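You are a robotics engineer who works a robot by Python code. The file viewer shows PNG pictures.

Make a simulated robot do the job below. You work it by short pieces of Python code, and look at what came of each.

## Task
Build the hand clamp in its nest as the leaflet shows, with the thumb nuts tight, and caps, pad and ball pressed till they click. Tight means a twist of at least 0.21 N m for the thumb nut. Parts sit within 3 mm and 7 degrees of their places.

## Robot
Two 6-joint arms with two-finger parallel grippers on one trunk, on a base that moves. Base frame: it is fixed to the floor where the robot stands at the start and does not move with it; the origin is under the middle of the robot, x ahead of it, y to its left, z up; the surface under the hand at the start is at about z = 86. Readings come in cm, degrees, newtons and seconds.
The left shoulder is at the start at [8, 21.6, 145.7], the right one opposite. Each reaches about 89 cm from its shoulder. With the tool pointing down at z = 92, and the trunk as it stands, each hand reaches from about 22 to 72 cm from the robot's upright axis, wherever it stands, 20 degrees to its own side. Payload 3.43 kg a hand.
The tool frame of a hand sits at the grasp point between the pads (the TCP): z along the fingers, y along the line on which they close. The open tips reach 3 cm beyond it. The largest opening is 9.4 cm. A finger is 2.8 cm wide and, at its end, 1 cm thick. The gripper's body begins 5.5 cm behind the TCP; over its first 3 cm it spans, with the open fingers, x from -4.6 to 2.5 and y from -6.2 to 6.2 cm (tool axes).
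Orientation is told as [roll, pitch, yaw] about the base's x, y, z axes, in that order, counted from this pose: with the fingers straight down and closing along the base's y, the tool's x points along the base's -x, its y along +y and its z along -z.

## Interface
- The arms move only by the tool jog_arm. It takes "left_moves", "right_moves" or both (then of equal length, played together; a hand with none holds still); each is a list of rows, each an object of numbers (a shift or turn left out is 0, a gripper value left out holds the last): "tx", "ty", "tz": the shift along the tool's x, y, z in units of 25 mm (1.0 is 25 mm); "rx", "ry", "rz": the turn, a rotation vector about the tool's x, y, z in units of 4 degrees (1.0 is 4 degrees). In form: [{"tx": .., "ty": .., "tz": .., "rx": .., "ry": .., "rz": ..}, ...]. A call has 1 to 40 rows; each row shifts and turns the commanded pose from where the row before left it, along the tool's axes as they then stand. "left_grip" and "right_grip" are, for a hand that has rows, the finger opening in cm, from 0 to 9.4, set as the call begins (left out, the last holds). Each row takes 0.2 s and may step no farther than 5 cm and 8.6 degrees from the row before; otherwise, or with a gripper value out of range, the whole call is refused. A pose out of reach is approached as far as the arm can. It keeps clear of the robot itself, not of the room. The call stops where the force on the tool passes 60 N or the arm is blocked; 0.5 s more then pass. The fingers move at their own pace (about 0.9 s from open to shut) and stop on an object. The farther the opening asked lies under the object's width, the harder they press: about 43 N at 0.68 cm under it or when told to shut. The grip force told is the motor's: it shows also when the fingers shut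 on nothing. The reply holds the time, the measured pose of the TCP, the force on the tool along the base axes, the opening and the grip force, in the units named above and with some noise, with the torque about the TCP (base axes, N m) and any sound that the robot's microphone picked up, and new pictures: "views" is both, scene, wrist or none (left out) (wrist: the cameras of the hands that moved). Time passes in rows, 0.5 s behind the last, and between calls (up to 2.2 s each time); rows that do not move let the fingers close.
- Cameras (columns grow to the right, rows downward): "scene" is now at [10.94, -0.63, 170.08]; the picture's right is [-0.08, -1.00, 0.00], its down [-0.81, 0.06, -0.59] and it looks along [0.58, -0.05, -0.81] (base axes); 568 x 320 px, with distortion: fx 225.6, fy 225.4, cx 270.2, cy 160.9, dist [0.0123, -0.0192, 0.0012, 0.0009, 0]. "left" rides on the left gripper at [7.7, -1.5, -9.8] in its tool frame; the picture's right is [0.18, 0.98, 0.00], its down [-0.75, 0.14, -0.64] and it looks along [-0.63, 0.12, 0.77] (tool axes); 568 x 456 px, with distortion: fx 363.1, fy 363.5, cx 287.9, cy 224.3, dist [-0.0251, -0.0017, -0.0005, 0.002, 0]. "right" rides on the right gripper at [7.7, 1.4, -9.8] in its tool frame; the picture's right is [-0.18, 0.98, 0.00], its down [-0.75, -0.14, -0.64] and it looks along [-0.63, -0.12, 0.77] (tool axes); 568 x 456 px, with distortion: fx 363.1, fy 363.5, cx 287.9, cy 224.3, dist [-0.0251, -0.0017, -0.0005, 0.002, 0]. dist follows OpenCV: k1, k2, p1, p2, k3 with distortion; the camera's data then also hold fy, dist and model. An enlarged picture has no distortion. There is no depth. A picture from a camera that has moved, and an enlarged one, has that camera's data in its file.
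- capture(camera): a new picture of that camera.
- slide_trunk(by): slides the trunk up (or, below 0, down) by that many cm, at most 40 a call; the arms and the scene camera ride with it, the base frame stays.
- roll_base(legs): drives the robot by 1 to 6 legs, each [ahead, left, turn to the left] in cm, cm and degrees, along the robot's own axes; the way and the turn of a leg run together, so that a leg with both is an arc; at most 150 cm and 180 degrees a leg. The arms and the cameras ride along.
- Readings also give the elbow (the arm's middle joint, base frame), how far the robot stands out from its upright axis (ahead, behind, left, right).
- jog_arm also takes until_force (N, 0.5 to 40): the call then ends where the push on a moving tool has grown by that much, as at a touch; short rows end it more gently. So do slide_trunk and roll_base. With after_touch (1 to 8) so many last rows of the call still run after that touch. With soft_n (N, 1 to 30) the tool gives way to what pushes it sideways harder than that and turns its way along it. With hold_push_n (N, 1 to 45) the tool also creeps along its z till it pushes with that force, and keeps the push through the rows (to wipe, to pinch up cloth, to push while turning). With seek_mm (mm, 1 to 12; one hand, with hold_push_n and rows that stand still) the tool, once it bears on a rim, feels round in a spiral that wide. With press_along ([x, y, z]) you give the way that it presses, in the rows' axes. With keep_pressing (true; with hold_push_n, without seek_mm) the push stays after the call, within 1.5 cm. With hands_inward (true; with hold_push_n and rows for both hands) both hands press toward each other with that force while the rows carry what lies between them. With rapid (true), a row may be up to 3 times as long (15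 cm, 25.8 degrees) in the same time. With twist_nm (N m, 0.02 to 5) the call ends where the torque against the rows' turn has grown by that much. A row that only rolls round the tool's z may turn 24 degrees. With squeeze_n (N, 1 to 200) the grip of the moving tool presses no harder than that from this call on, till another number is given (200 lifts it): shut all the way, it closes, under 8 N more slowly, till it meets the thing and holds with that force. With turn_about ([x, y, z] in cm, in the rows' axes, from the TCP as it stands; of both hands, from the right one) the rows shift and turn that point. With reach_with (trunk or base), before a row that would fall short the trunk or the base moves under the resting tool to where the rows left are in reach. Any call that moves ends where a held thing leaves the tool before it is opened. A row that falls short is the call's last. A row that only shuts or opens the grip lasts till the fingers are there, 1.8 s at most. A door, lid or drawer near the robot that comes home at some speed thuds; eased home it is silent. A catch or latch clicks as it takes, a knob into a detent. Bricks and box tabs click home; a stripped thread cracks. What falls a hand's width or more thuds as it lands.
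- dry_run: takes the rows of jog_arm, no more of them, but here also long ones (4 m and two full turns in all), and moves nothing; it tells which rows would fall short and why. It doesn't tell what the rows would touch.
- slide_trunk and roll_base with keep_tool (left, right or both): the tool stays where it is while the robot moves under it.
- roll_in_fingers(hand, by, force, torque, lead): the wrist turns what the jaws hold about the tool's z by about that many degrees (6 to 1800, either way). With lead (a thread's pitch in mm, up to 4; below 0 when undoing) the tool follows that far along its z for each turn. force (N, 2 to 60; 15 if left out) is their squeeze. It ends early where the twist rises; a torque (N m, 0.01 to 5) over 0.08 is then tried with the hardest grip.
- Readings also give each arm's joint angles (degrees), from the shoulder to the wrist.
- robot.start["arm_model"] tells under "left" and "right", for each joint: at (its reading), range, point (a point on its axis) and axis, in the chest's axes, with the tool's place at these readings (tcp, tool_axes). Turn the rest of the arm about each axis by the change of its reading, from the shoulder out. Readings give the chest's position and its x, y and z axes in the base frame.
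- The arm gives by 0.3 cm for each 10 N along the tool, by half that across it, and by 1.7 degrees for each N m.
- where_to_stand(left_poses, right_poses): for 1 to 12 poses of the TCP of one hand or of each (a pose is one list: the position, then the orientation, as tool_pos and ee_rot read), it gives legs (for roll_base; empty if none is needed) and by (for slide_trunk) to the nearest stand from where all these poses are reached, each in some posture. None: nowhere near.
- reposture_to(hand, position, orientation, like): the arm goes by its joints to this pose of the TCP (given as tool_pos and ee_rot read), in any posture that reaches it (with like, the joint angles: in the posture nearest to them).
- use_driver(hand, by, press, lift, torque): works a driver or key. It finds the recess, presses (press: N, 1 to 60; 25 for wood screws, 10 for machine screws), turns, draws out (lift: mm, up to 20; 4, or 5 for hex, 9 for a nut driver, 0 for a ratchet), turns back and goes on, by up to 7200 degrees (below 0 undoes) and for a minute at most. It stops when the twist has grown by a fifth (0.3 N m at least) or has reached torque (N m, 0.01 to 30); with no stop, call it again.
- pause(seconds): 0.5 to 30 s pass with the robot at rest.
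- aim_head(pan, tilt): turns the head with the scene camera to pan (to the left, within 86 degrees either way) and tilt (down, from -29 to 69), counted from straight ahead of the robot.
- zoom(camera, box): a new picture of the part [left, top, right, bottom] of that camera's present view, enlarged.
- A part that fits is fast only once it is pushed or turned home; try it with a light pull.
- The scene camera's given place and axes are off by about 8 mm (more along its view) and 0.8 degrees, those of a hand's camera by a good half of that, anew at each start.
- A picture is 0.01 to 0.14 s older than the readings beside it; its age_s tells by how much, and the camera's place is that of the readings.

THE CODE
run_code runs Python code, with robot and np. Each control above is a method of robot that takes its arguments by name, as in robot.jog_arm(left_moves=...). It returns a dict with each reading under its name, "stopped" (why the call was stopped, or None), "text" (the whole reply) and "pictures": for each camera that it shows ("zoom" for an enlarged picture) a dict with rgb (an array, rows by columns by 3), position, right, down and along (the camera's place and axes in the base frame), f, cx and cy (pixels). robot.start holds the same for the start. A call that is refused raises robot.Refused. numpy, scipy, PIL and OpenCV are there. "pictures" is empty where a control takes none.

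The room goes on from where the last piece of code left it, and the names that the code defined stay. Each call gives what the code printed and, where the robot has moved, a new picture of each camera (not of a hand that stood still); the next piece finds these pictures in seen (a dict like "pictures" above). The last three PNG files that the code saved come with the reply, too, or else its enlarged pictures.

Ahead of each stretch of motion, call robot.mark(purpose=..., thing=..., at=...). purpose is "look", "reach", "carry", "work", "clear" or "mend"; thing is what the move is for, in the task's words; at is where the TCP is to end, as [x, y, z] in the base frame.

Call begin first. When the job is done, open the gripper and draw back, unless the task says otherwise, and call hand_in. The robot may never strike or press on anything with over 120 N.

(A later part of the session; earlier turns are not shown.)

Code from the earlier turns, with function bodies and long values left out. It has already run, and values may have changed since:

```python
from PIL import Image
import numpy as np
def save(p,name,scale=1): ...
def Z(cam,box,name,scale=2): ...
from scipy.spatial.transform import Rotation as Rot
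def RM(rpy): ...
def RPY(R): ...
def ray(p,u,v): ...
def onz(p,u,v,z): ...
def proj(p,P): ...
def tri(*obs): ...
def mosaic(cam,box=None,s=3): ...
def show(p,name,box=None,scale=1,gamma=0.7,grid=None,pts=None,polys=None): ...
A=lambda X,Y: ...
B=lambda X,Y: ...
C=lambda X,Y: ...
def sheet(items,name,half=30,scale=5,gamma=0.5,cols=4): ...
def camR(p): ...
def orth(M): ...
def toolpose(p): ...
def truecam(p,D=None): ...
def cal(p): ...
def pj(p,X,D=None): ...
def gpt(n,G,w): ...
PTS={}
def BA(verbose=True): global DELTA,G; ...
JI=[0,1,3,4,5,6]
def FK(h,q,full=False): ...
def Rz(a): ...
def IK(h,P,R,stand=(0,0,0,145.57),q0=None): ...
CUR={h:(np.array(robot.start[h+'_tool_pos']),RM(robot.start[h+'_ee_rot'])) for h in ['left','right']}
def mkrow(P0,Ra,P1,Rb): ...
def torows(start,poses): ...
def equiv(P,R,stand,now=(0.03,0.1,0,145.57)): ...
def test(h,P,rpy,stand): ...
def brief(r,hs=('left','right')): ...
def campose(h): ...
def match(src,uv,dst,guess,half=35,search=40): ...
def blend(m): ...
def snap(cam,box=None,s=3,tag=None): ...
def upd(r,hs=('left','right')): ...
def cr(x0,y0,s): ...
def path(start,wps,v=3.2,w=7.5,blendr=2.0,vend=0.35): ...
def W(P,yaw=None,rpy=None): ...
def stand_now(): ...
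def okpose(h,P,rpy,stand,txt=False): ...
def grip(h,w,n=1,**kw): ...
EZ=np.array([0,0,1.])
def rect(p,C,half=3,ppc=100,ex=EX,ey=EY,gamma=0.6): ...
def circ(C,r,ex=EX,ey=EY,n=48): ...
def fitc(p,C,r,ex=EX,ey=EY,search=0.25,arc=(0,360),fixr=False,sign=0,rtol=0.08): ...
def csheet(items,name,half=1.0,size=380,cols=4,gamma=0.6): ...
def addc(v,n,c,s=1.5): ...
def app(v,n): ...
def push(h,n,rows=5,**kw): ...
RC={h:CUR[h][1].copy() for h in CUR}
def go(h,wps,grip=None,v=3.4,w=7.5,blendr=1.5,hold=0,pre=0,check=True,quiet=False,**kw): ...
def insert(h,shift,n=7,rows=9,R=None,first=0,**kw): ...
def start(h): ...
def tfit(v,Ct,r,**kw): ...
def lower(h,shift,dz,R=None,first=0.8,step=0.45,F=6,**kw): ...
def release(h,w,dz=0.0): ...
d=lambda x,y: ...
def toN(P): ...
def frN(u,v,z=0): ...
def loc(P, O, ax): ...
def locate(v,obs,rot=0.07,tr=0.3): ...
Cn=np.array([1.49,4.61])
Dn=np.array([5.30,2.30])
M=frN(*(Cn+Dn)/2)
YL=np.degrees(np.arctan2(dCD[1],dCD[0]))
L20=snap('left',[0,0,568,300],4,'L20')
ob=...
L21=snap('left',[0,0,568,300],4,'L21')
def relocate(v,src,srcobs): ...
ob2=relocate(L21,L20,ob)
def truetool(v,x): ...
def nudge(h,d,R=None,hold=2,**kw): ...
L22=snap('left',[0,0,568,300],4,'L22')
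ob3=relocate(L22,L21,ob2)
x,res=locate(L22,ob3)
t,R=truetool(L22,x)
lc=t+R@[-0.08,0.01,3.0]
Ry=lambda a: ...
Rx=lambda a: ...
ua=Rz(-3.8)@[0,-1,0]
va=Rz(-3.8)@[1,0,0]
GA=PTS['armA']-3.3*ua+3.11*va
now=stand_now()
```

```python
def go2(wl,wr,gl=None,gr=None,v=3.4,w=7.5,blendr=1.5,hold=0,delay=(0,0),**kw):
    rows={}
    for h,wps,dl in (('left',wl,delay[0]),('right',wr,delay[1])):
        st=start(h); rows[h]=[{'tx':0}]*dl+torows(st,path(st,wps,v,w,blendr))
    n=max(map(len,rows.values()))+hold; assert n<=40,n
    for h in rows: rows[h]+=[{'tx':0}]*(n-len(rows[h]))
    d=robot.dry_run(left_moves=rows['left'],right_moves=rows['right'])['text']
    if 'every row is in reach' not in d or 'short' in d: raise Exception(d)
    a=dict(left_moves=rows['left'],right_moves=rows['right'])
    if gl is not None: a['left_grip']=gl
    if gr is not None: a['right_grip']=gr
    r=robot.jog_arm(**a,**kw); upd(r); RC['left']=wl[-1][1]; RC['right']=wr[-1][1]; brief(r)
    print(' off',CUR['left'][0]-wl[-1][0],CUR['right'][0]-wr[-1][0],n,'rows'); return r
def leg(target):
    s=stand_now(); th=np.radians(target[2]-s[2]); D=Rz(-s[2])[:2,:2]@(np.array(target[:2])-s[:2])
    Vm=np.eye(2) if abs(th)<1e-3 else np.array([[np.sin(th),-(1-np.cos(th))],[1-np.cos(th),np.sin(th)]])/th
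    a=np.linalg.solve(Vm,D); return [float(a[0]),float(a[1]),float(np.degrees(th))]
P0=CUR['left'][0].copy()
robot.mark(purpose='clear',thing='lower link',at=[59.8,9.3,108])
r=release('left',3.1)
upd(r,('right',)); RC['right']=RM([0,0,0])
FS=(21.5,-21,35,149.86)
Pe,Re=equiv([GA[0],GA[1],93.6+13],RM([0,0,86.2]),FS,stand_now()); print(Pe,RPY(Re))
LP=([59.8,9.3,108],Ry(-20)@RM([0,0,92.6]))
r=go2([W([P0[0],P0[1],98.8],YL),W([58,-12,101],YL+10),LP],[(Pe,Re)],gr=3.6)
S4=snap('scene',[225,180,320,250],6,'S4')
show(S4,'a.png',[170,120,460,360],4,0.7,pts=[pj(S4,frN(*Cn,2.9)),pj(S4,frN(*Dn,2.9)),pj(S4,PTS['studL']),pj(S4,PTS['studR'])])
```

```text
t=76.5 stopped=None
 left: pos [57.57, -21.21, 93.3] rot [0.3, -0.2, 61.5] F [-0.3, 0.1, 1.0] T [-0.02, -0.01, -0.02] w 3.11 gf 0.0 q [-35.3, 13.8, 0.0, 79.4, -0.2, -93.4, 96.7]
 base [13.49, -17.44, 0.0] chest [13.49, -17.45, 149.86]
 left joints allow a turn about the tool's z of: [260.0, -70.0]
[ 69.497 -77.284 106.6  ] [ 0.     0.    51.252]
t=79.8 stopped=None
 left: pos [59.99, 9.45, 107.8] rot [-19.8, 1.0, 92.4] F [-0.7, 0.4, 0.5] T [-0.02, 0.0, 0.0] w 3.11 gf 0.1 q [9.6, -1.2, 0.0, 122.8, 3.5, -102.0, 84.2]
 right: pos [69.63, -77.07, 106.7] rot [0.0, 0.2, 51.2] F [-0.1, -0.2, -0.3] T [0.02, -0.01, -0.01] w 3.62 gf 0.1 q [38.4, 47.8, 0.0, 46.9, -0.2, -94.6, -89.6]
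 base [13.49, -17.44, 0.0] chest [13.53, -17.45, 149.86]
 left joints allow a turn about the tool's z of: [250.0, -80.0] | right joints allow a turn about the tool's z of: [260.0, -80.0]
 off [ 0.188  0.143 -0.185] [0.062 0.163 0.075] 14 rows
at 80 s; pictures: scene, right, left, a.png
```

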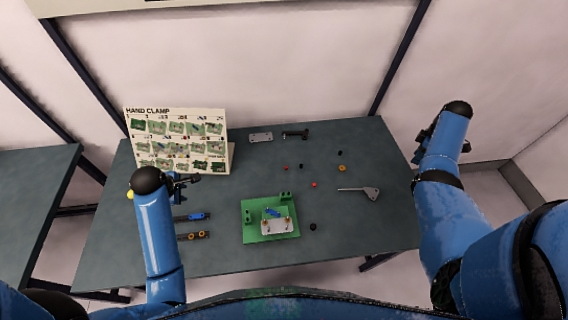

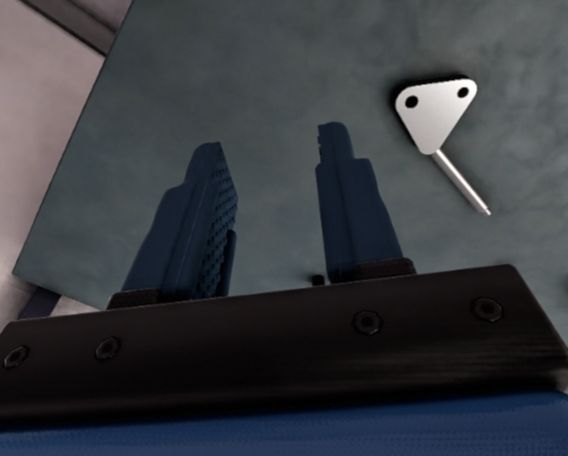

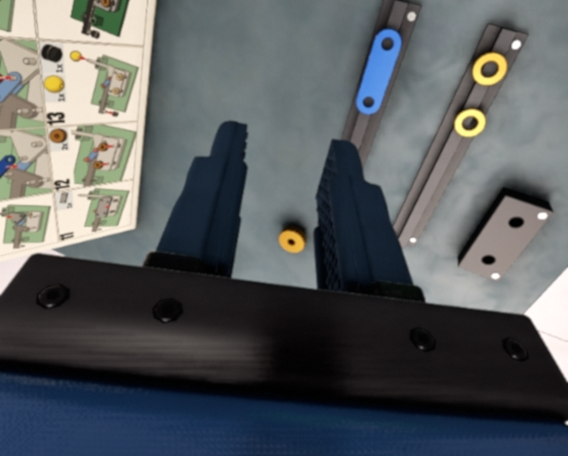

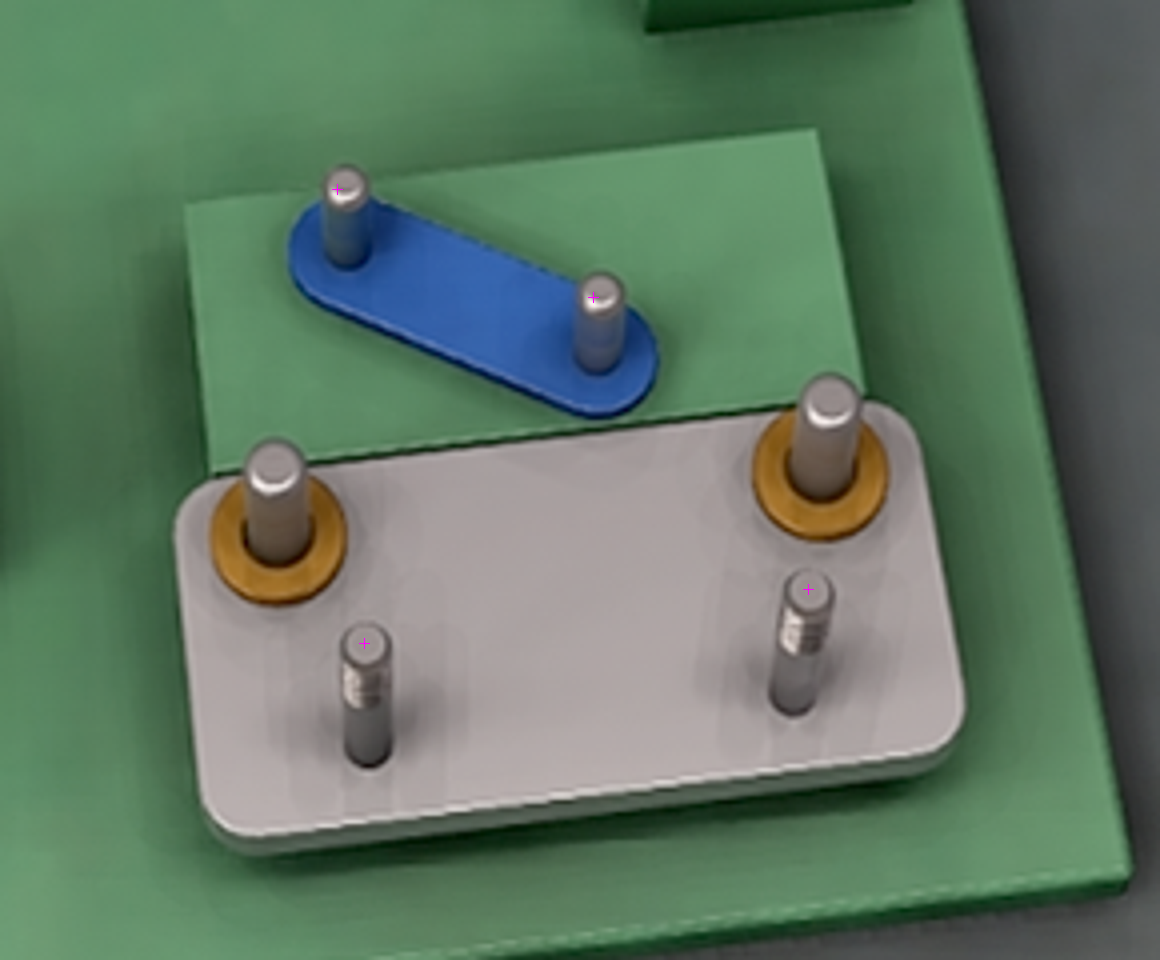

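```python
v=snap('left',[0,0,160,260],5,'Lleaf'); Image.fromarray(v['rgb']).rotate(-90,expand=True).save('a.png')
R3=snap('right',[290,50,520,300],4,'R3')
cB,rB,s=fitc(R3,PTS['hB'],0.54,search=0.35); cD,rD,s=fitc(R3,PTS['hD'],0.44,search=0.35); print(cB-PTS['hB'],rB,cD-PTS['hD'],rD); csheet([(R3,cB,rB),(R3,cD,rD)],'b.png')
addc(R3,'hB',cB); addc(R3,'hD',cD)
L23=snap('left',[260,0,568,300],4,'L23')
it=[]
for n,rr in (('uh',.44),('uh2',.44),('w3',1.04),('w4',1.04),('nut1',.36)):
    c,r_,s=fitc(L23,PTS[n],rr,search=0.35); print(n,c-PTS[n],r_); it.append((L23,c,r_))
csheet(it,'c.png',cols=5,size=300)
S5=snap('scene',[100,120,400,290],6,'S5')
print(leg(FS))
```

```text
[-0.042  0.119  0.   ] 0.5512566100640937 [-0.032  0.114  0.   ] 0.4565360766794518
uh [0.016 0.012 0.   ] 0.4472136970310925
uh2 [0.017 0.01  0.   ] 0.4499622119751062
w3 [0.026 0.025 0.   ] 1.0504217299548229
w4 [0.011 0.027 0.   ] 1.0488996952580618
nut1 [0.011 0.037 0.   ] 0.4625706505243312
[6.633371794486597, -5.875928225290426, 34.948433812361095]
at 80 s; pictures: a.png, b.png, c.png
```

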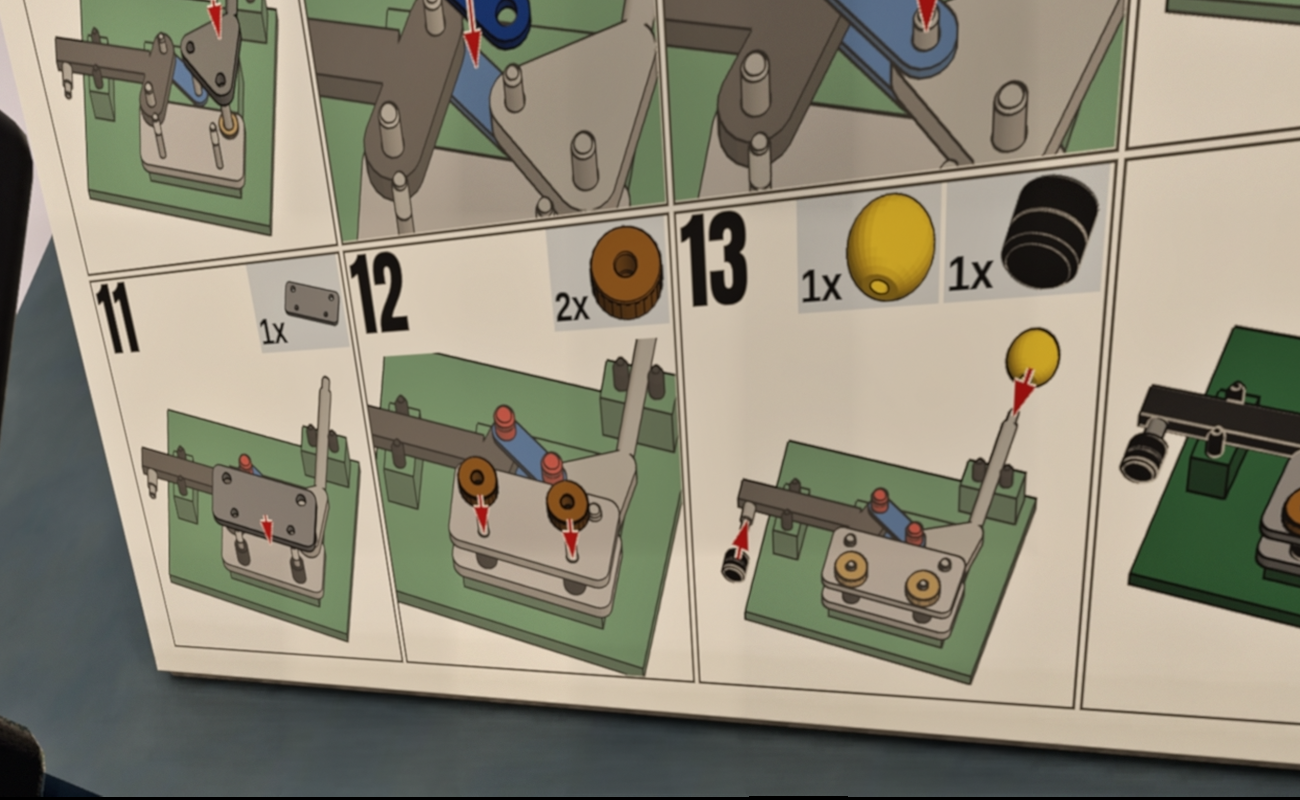

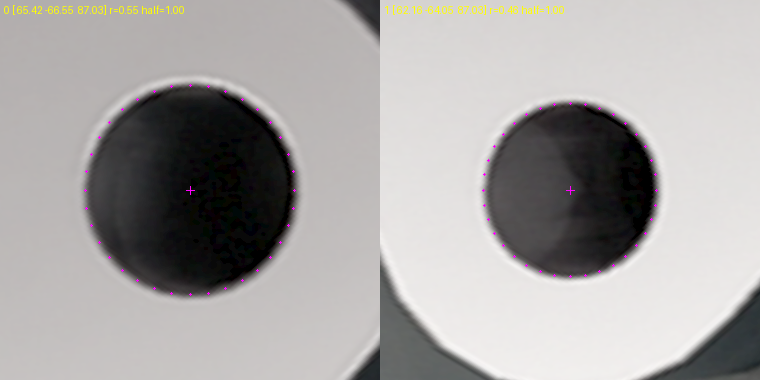

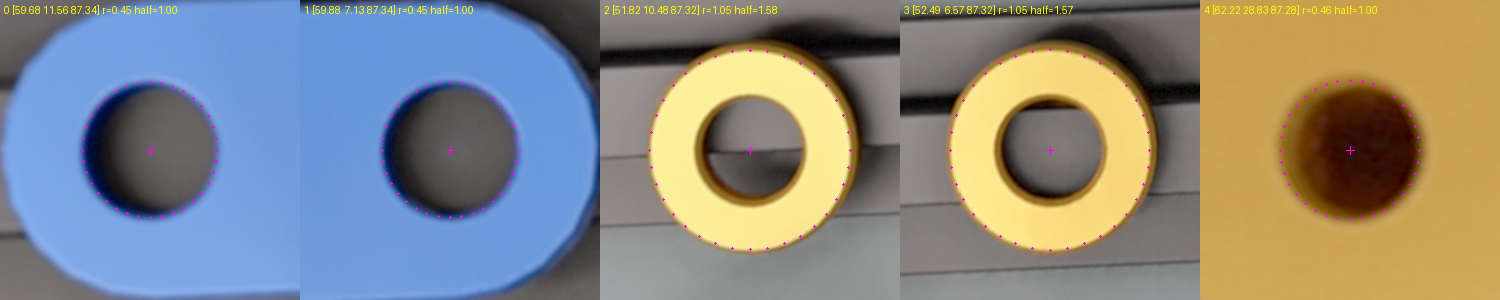

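```python
for n,i in zip(('uh','uh2','w3','w4','nut1'),it): addc(L23,n,i[1])
robot.mark(purpose='reach',thing='clamp arm',at=[float(GA[0]),float(GA[1]),89.4])
r=robot.roll_base(legs=[leg(FS)]); brief(r); upd(r); print(r['stands out'])
R4=snap('right',[100,0,568,300],3,'R4'); show(R4,'a.png',None,1.1,0.6,grid=100,pts=[pj(R4,PTS[n]) for n in ('armA','armC','armE1','armE2','cv1','cv2','cv3','cv4')])
```

```text
t=82.3 stopped=None
 left: pos [44.2, 27.64, 107.7] rot [-19.6, 1.0, 127.3] F [-0.1, 0.6, -0.2] T [0.0, 0.02, 0.01] w 3.11 gf 0.2 q [9.6, -1.2, 0.0, 122.8, 3.4, -102.0, 84.2]
 right: pos [101.65, -37.75, 106.74] rot [0.1, 0.3, 86.2] F [0.2, 0.7, 0.0] T [0.0, -0.03, 0.01] w 3.62 gf 0.2 q [38.4, 47.8, 0.0, 46.9, -0.2, -94.6, -89.6]
 base [21.55, -20.96, 35.0] chest [21.59, -20.87, 150.01]
[61.5, 39.2, 34.0, 67.2]
at 82 s; pictures: scene, right, left, a.png
```

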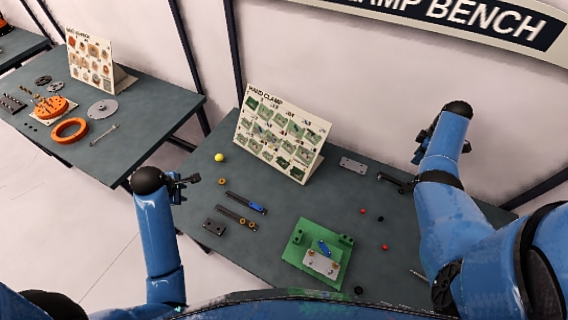

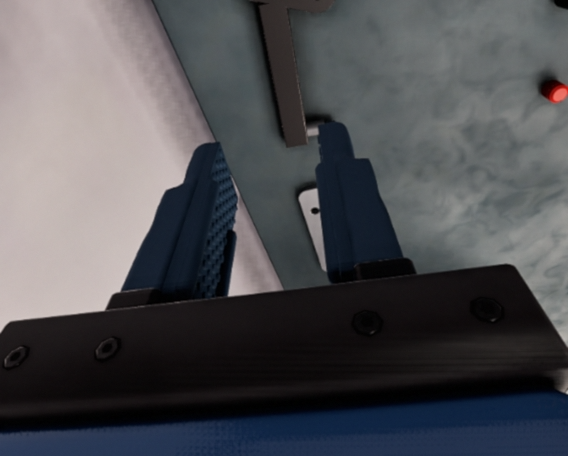

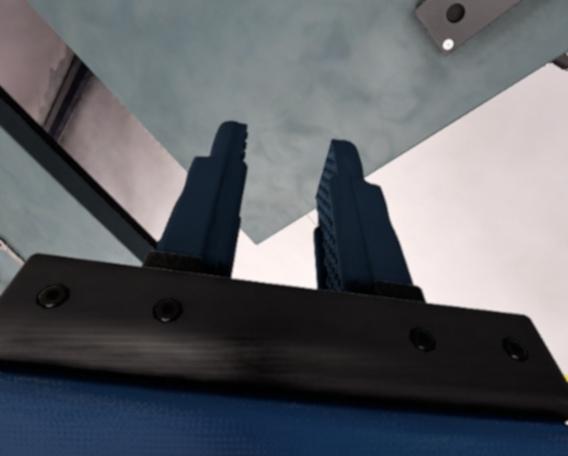

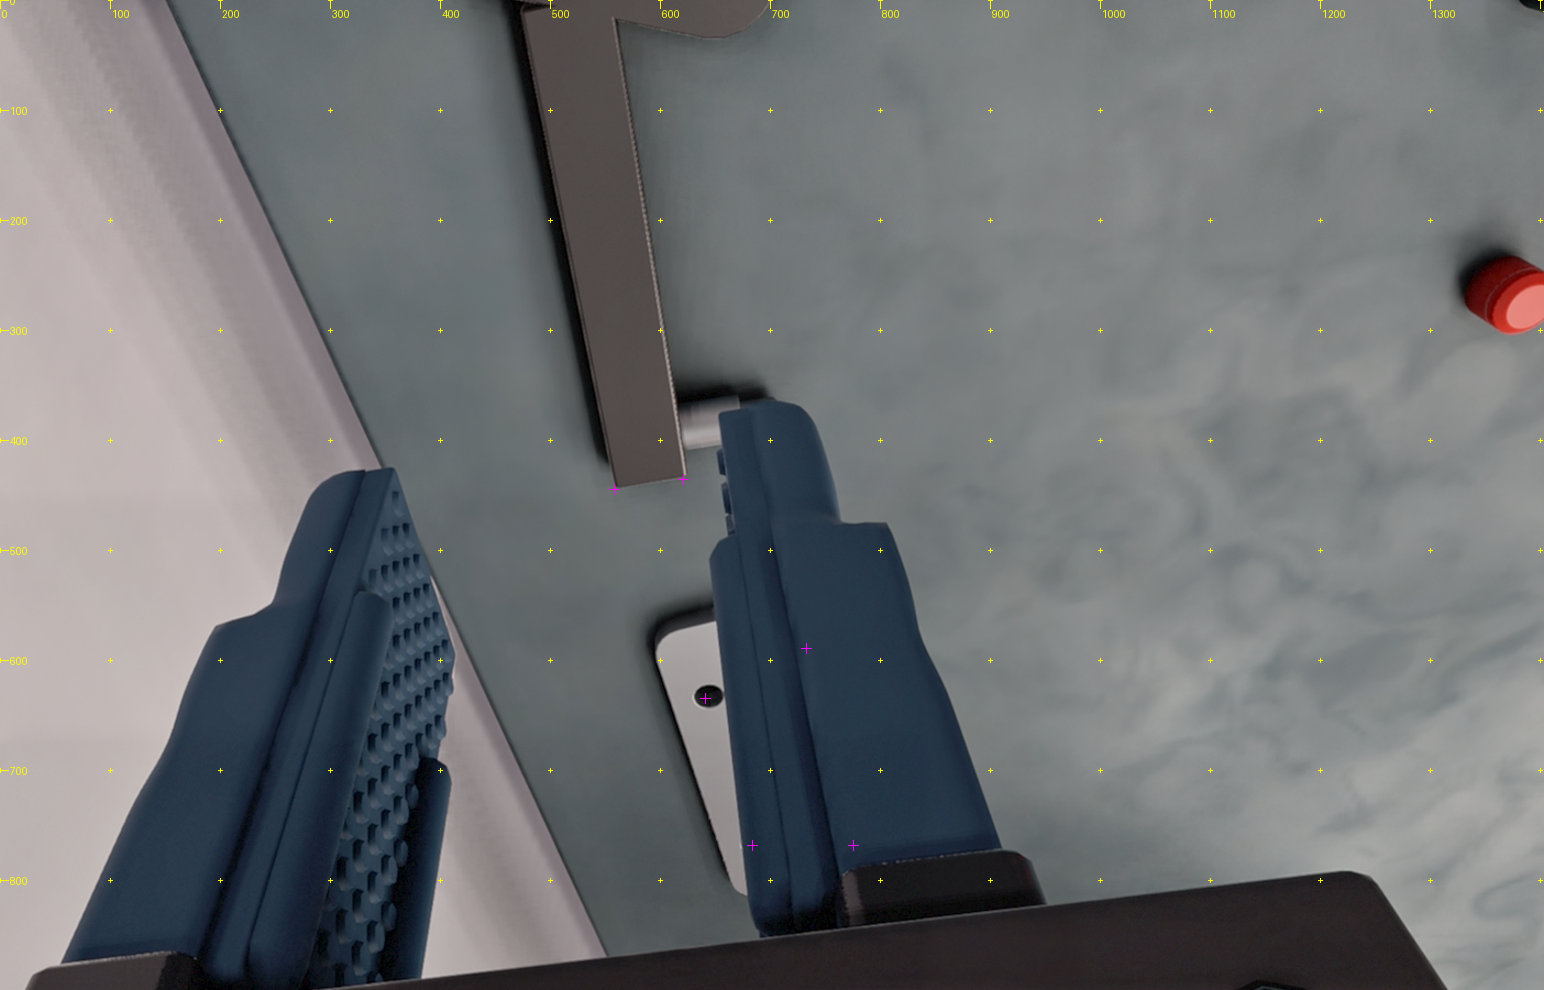

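```python
r=robot.slide_trunk(by=-13); brief(r); upd(r); RC['right']=RM([0,0,86.2])
R5=snap('right',[150,0,450,300],4,'R5')
cA,rA,s=fitc(R5,PTS['armA'],0.55,search=0.35); cC,rC,s=fitc(R5,PTS['armC'],0.45,search=0.35); print(cA-PTS['armA'],rA,cC-PTS['armC'],rC)
csheet([(R5,cA,rA),(R5,cC,rC)],'b.png'); I,T=rect(R5,PTS['armA']-4*ua+2.5*va,(4.5,8),95,va,-ua); I.save('a.png')
```

```text
t=84.5 stopped=None
 left: pos [44.26, 27.83, 94.87] rot [-19.7, 1.0, 127.3] F [0.3, -0.6, 0.3] T [-0.01, 0.01, -0.01] w 3.11 gf 0.1 q [9.5, -1.2, 0.0, 122.8, 3.4, -102.0, 84.3]
 right: pos [101.54, -37.75, 93.77] rot [0.0, 0.2, 86.2] F [-1.5, 0.4, -0.1] T [0.0, 0.02, -0.04] w 3.62 gf 0.0 q [38.5, 47.7, 0.0, 47.0, -0.2, -94.7, -89.6]
 base [21.55, -20.96, 35.0] chest [21.61, -20.89, 136.9]
[-0.315  0.179  0.   ] 0.4695795869378323 [ 0.339 -0.239  0.   ] 0.3695531061788201
at 85 s; pictures: scene, right, left, b.png, a.png
```

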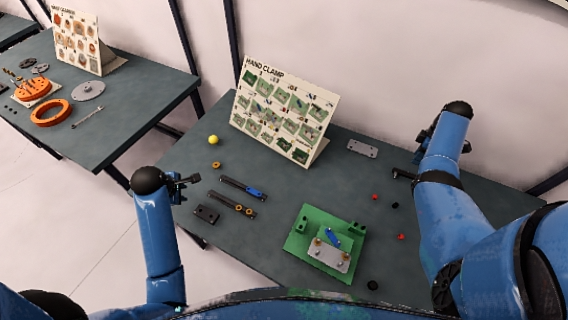

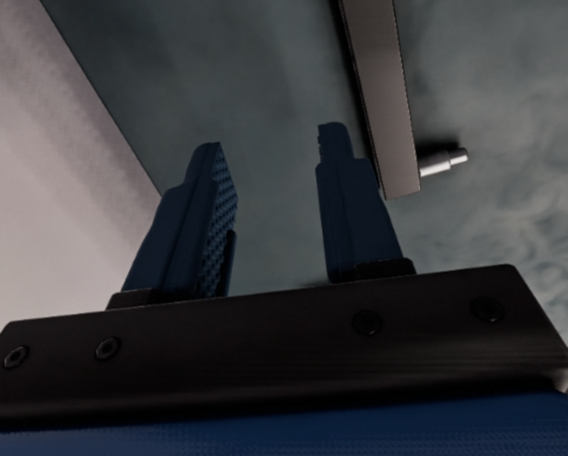

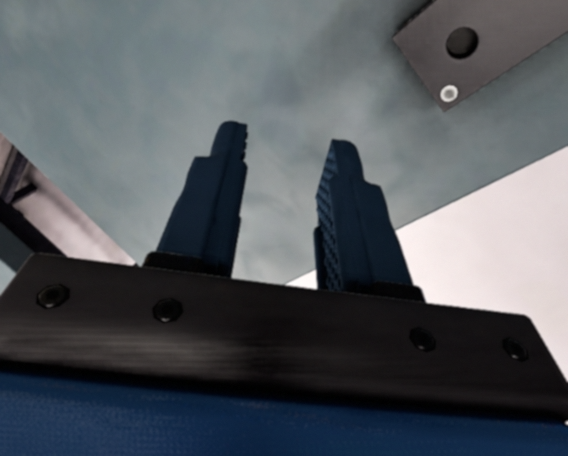

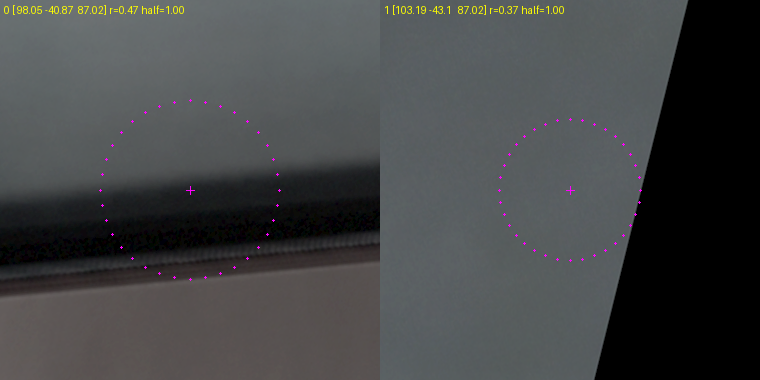

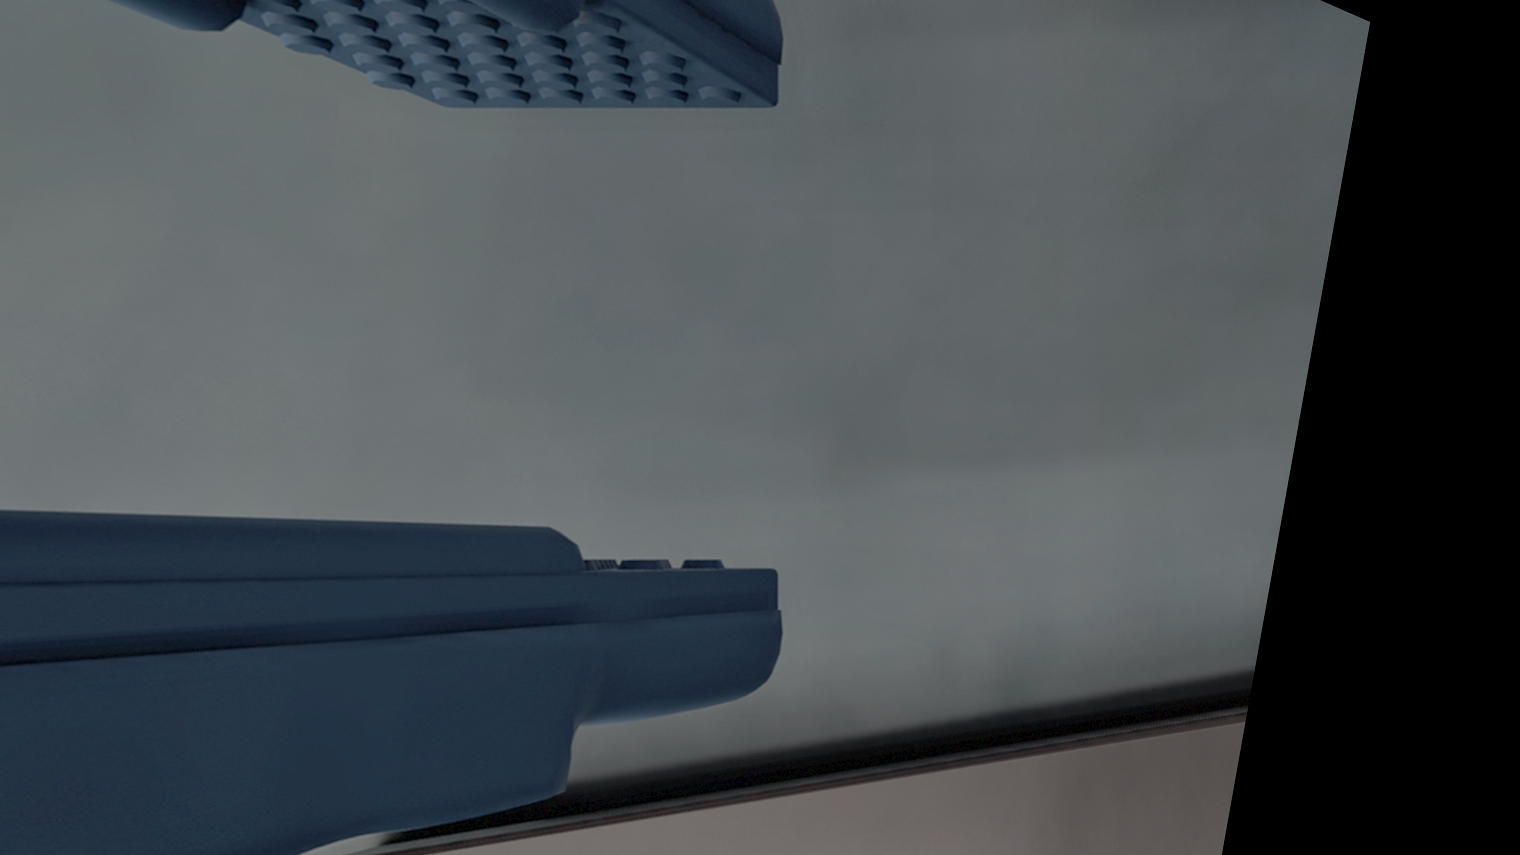

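```python
print(r['text'])
S6=snap('scene',[160,80,440,310],4,'S6')
ns=[n for n in PTS if n not in ('pinL','pinR','w1','w2','lp','lp2')]
show(S6,'a.png',None,1.3,0.7,pts=[pj(S6,PTS[n]) for n in ns])
R5f=snap('right',[0,0,568,300],2,'R5f'); show(R5f,'b.png',None,1.3,0.6,pts=[pj(R5f,PTS[n]) for n in ('armA','armC','armE1','armE2','armTip','cv1','cv2','cv3','cv4')])
Lx=snap('left',[0,0,568,300],2,'Lx'); show(Lx,'c.png',None,1.3,0.6,pts=[pj(Lx,X) for X in (PTS['riv1'],[*PTS['pinL'][:2],87.5])])
```

```text
time_s: 84.5
left_tool_pos: [44.26, 27.83, 94.87]
left_ee_rot: [-19.7, 1.0, 127.3]
left_contact_force: [0.3, -0.6, 0.3]
left_torque: [-0.01, 0.01, -0.01]
left_width: 3.11
left_gripper_force: 0.1
left_joint angles: [9.5, -1.2, 0.0, 122.8, 3.4, -102.0, 84.3]
left_elbow: [18.09, 3.29, 100.79]
right_tool_pos: [101.54, -37.75, 93.77]
right_ee_rot: [0.0, 0.2, 86.2]
right_contact_force: [-1.5, 0.4, -0.1]
right_torque: [0.0, 0.02, -0.04]
right_width: 3.62
right_gripper_force: 0.0
right_joint angles: [38.5, 47.7, 0.0, 47.0, -0.2, -94.7, -89.6]
right_elbow: [69.42, -35.67, 115.04]
trunk travel left (down, up): [-70.1, 13.9]
robot x, y, heading: [21.55, -20.96, 35.0]
stands out: [61.3, 39.2, 34.0, 67.2]
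chest position: [21.61, -20.89, 136.9]
chest axes: [[0.8191, 0.5737, 0.0], [-0.5737, 0.8191, 0.0], [0.0, 0.0, 1.0]]
head pan, tilt: [-4.5, 54.1]
at 85 s; pictures: a.png, b.png, c.png
```

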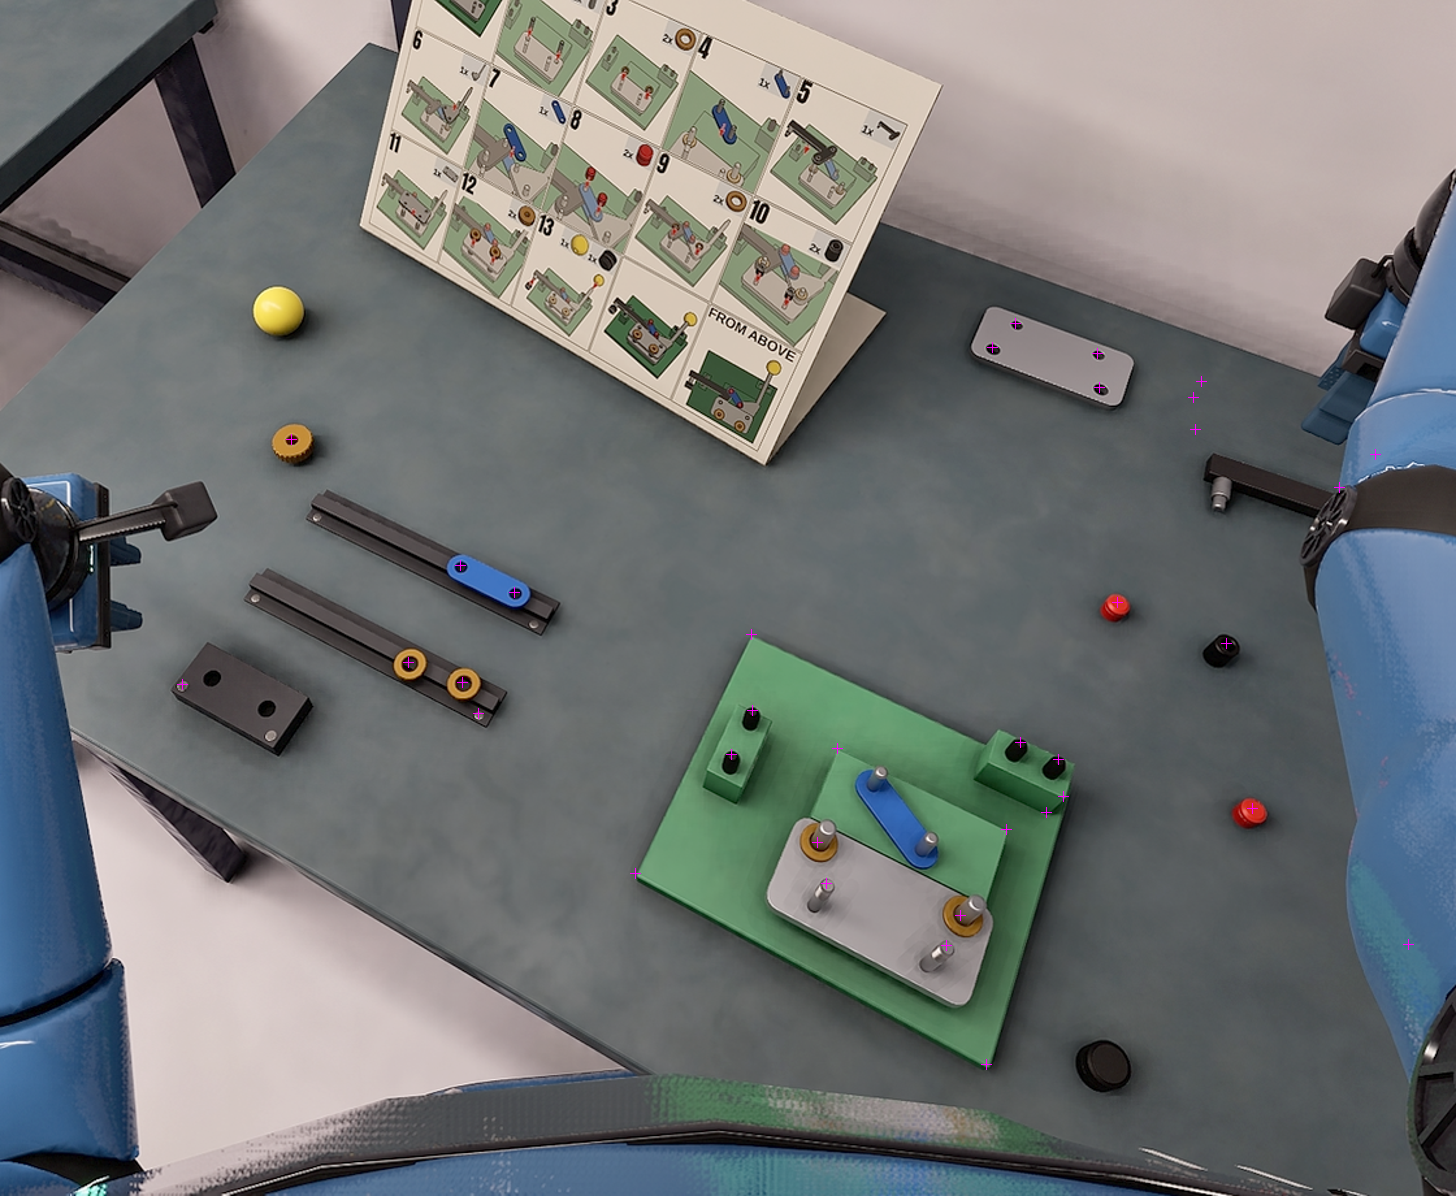

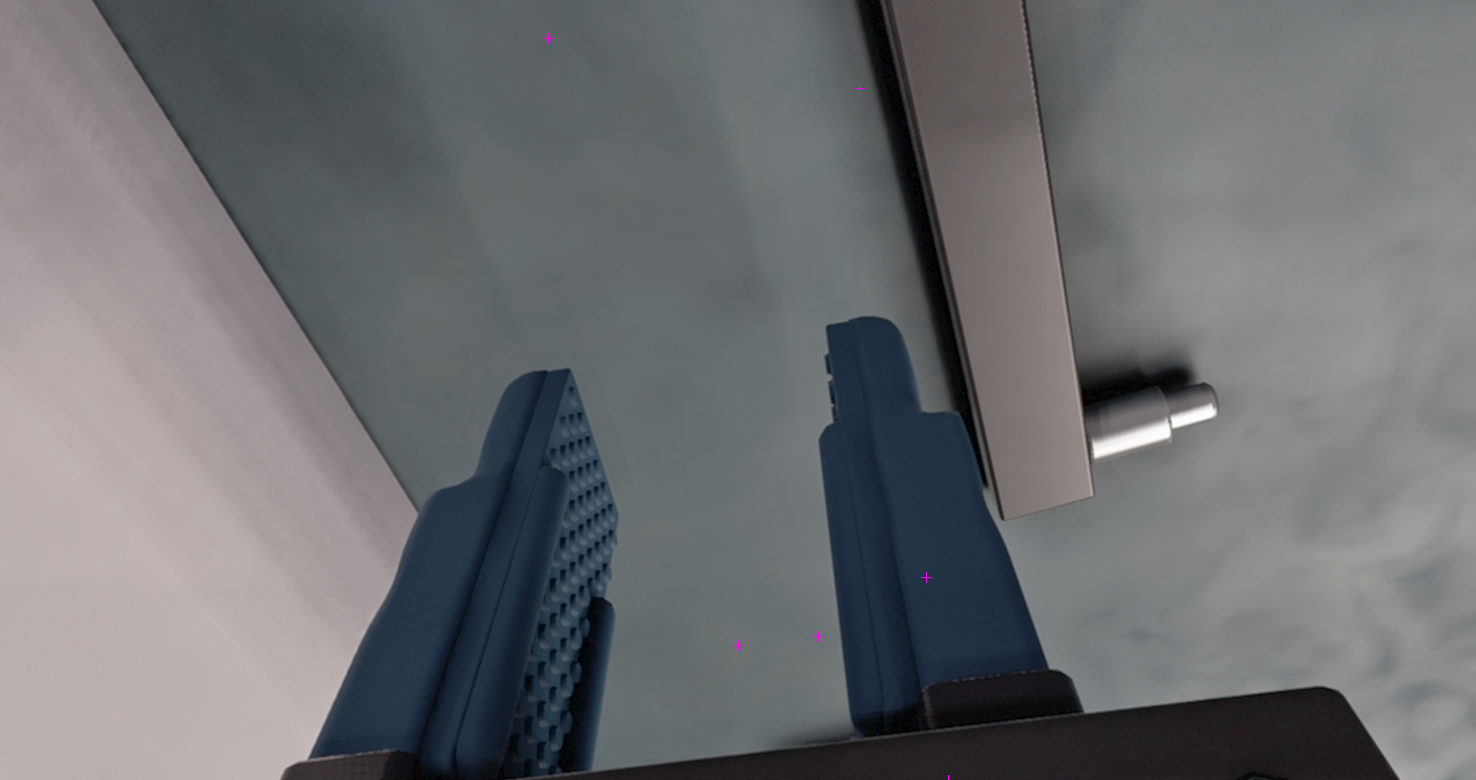

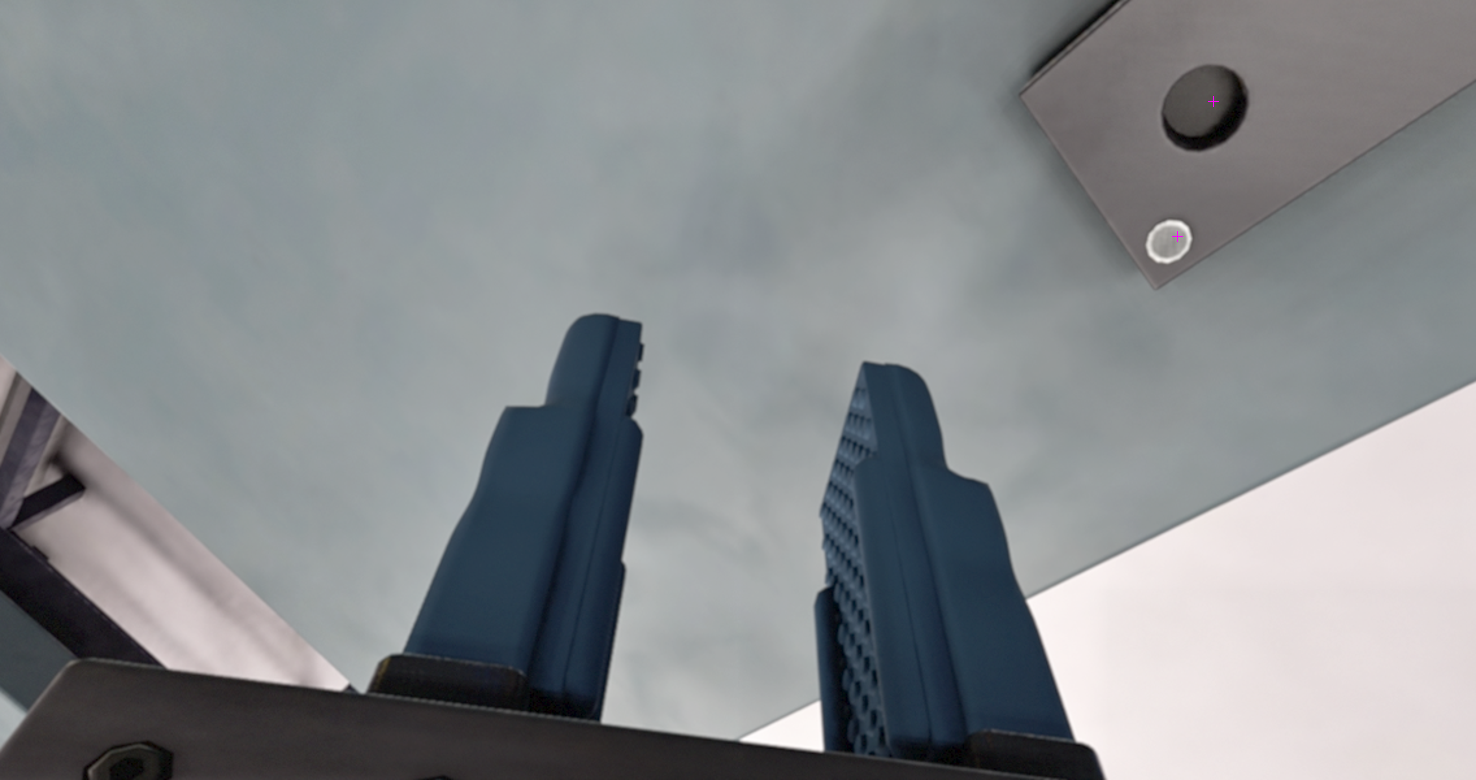

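```python
za=87.05; vv=cal(R5f); f=cr(0,0,1.3)
E1,E2,F1,F2=[onz(vv,*f(*k),za) for k in [(1004,519),(1094,495),(891,2),(1027,2)]]
ua=(F1-E1)/np.linalg.norm(F1-E1)+(F2-E2)/np.linalg.norm(F2-E2); ua/=np.linalg.norm(ua); va=np.cross(EZ,ua); ya=np.degrees(np.arctan2(va[1],va[0]))
print(E1,E2,np.linalg.norm(E1-E2),ya)
A_=(E1+E2)/2+11.5*ua-3.12*va; GA=A_-3.3*ua+3.12*va; print(A_,GA)
for z in (92.5,89.3): print(IK('right',[GA[0],GA[1],z],RM([0,0,ya+90]),stand_now()))
r=go('right',[W([GA[0],GA[1],92.3],ya+90)],v=2.6,hold=2)
R6=snap('right',[130,0,450,300],4,'R6')
cA,rA,s=fitc(R6,A_,0.55,search=0.35); cC,rC,s=fitc(R6,A_+1.51*ua+4.6*va,0.45,search=0.35); print(cA,rA,cC,rC,np.linalg.norm(cA-cC))
csheet([(R6,cA,rA),(R6,cC,rC)],'b.png'); I,T=rect(R6,A_-4*ua+2.5*va,(4.5,8),95,va,-ua); I.save('a.png')
```

```text
[ 96.768 -32.102  87.05 ] [ 94.898 -32.272  87.05 ] 1.8777137688719894 5.308708930090877
[ 93.791 -43.926  87.05 ] [ 96.592 -40.352  87.05 ]
(array([  41.488,   36.655,    0.   ,   65.262,   -0.011, -101.922,
       -101.788]), np.float64(1.4663470663231402e-09), np.float64(13.078395108272332))
(array([  41.488,   36.367,    0.   ,   60.03 ,   -0.011,  -96.401,
       -101.788]), np.float64(7.892418057784948e-09), np.float64(18.598883990343836))
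t=86.2 stopped=None
 right: pos [96.72, -40.37, 92.03] rot [-0.3, 0.2, 95.0] F [-0.8, 0.9, -0.5] T [-0.01, 0.0, -0.02] w 3.62 gf 0.0 q [41.3, 36.9, 0.0, 64.2, -0.2, -100.7, -101.4]
 base [21.55, -20.96, 35.0] chest [21.64, -20.89, 136.89]
 right joints allow a turn about the tool's z of: [270.0, -70.0]
 off [ 0.081 -0.051 -0.299] [-0.133 -0.271 -0.268] 7 rows
[ 93.548 -44.036  87.05 ] 0.5709002300506641 [ 98.279 -45.069  87.05 ] 0.4500357791789551 4.842620787282337
at 86 s; pictures: scene, right, b.png, a.png
```

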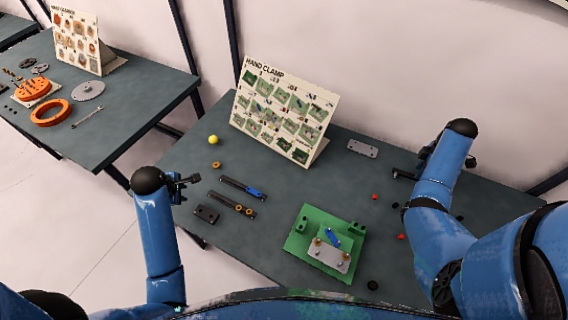

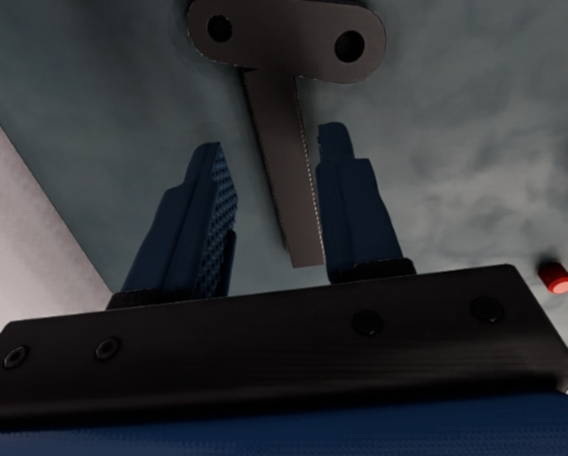

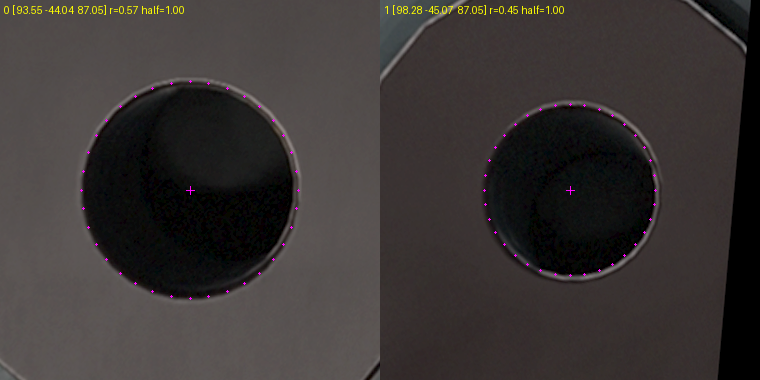

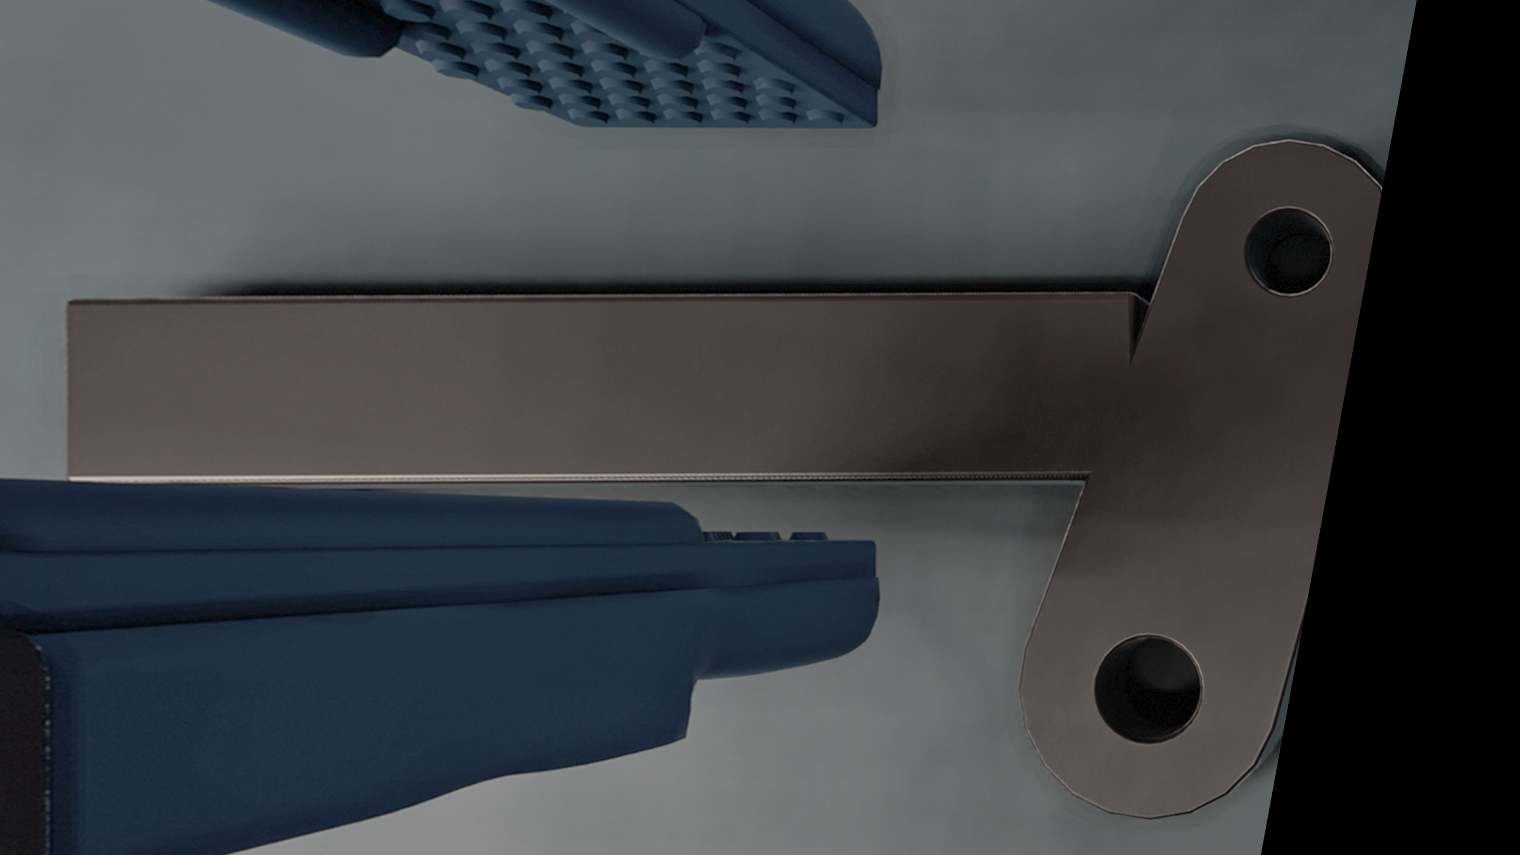

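```python
ya=5.6; ua=Rz(ya)@[0,-1,0]; va=Rz(ya)@[1,0,0]; GA=cA-3.3*ua+3.19*va; P=CUR['right'][0]
r=lower('right',(GA-P)[:2]+[0.06,-0.04],P[2]-89.35,R=RM([0,0,ya+90]),F=4)
r=grip('right',0)
R7=snap('right',[130,0,450,300],4,'R7'); t,R=toolpose(R7); zt=t[2]-87.05
aA,rA,i1=tfit(R7,[3.3,3.19,zt],0.55,search=0.35); aC,rC,i2=tfit(R7,[4.8,-1.41,zt],0.45,search=0.35); print(aA,rA,aC,rC,np.linalg.norm(aA-aC))
csheet([i1,i2],'b.png'); show(R7,'a.png',None,1,0.6)
```

```text
t=87.9 stopped=None
 right: pos [96.7, -40.51, 89.72] rot [-0.1, 0.2, 95.6] F [0.9, -0.1, 0.5] T [0.01, 0.02, 0.02] w 3.62 gf 0.0 q [41.6, 36.3, 0.0, 60.9, -0.2, -96.9, -102.1]
 base [21.55, -20.96, 35.0] chest [21.63, -20.89, 136.89]
 right joints allow a turn about the tool's z of: [270.0, -70.0]
 now [ 96.567 -40.51   89.65 ] moved [-0.107 -0.108 -2.351]
t=89.1 stopped=None
 right: pos [96.61, -40.49, 89.63] rot [-0.1, 0.2, 95.6] F [-0.3, -0.1, -0.2] T [0.03, -0.01, 0.05] w 1.97 gf 43.0 q [41.5, 36.2, 0.0, 61.0, -0.2, -96.9, -102.1]
 base [21.55, -20.96, 35.0] chest [21.63, -20.89, 136.89]
 right joints allow a turn about the tool's z of: [270.0, -70.0]
[3.172 3.2   2.54 ] 0.5742745150785253 [ 4.662 -1.417  2.54 ] 0.45233047873401244 4.851821013230855
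at 89 s; pictures: scene, right, b.png, a.png
```

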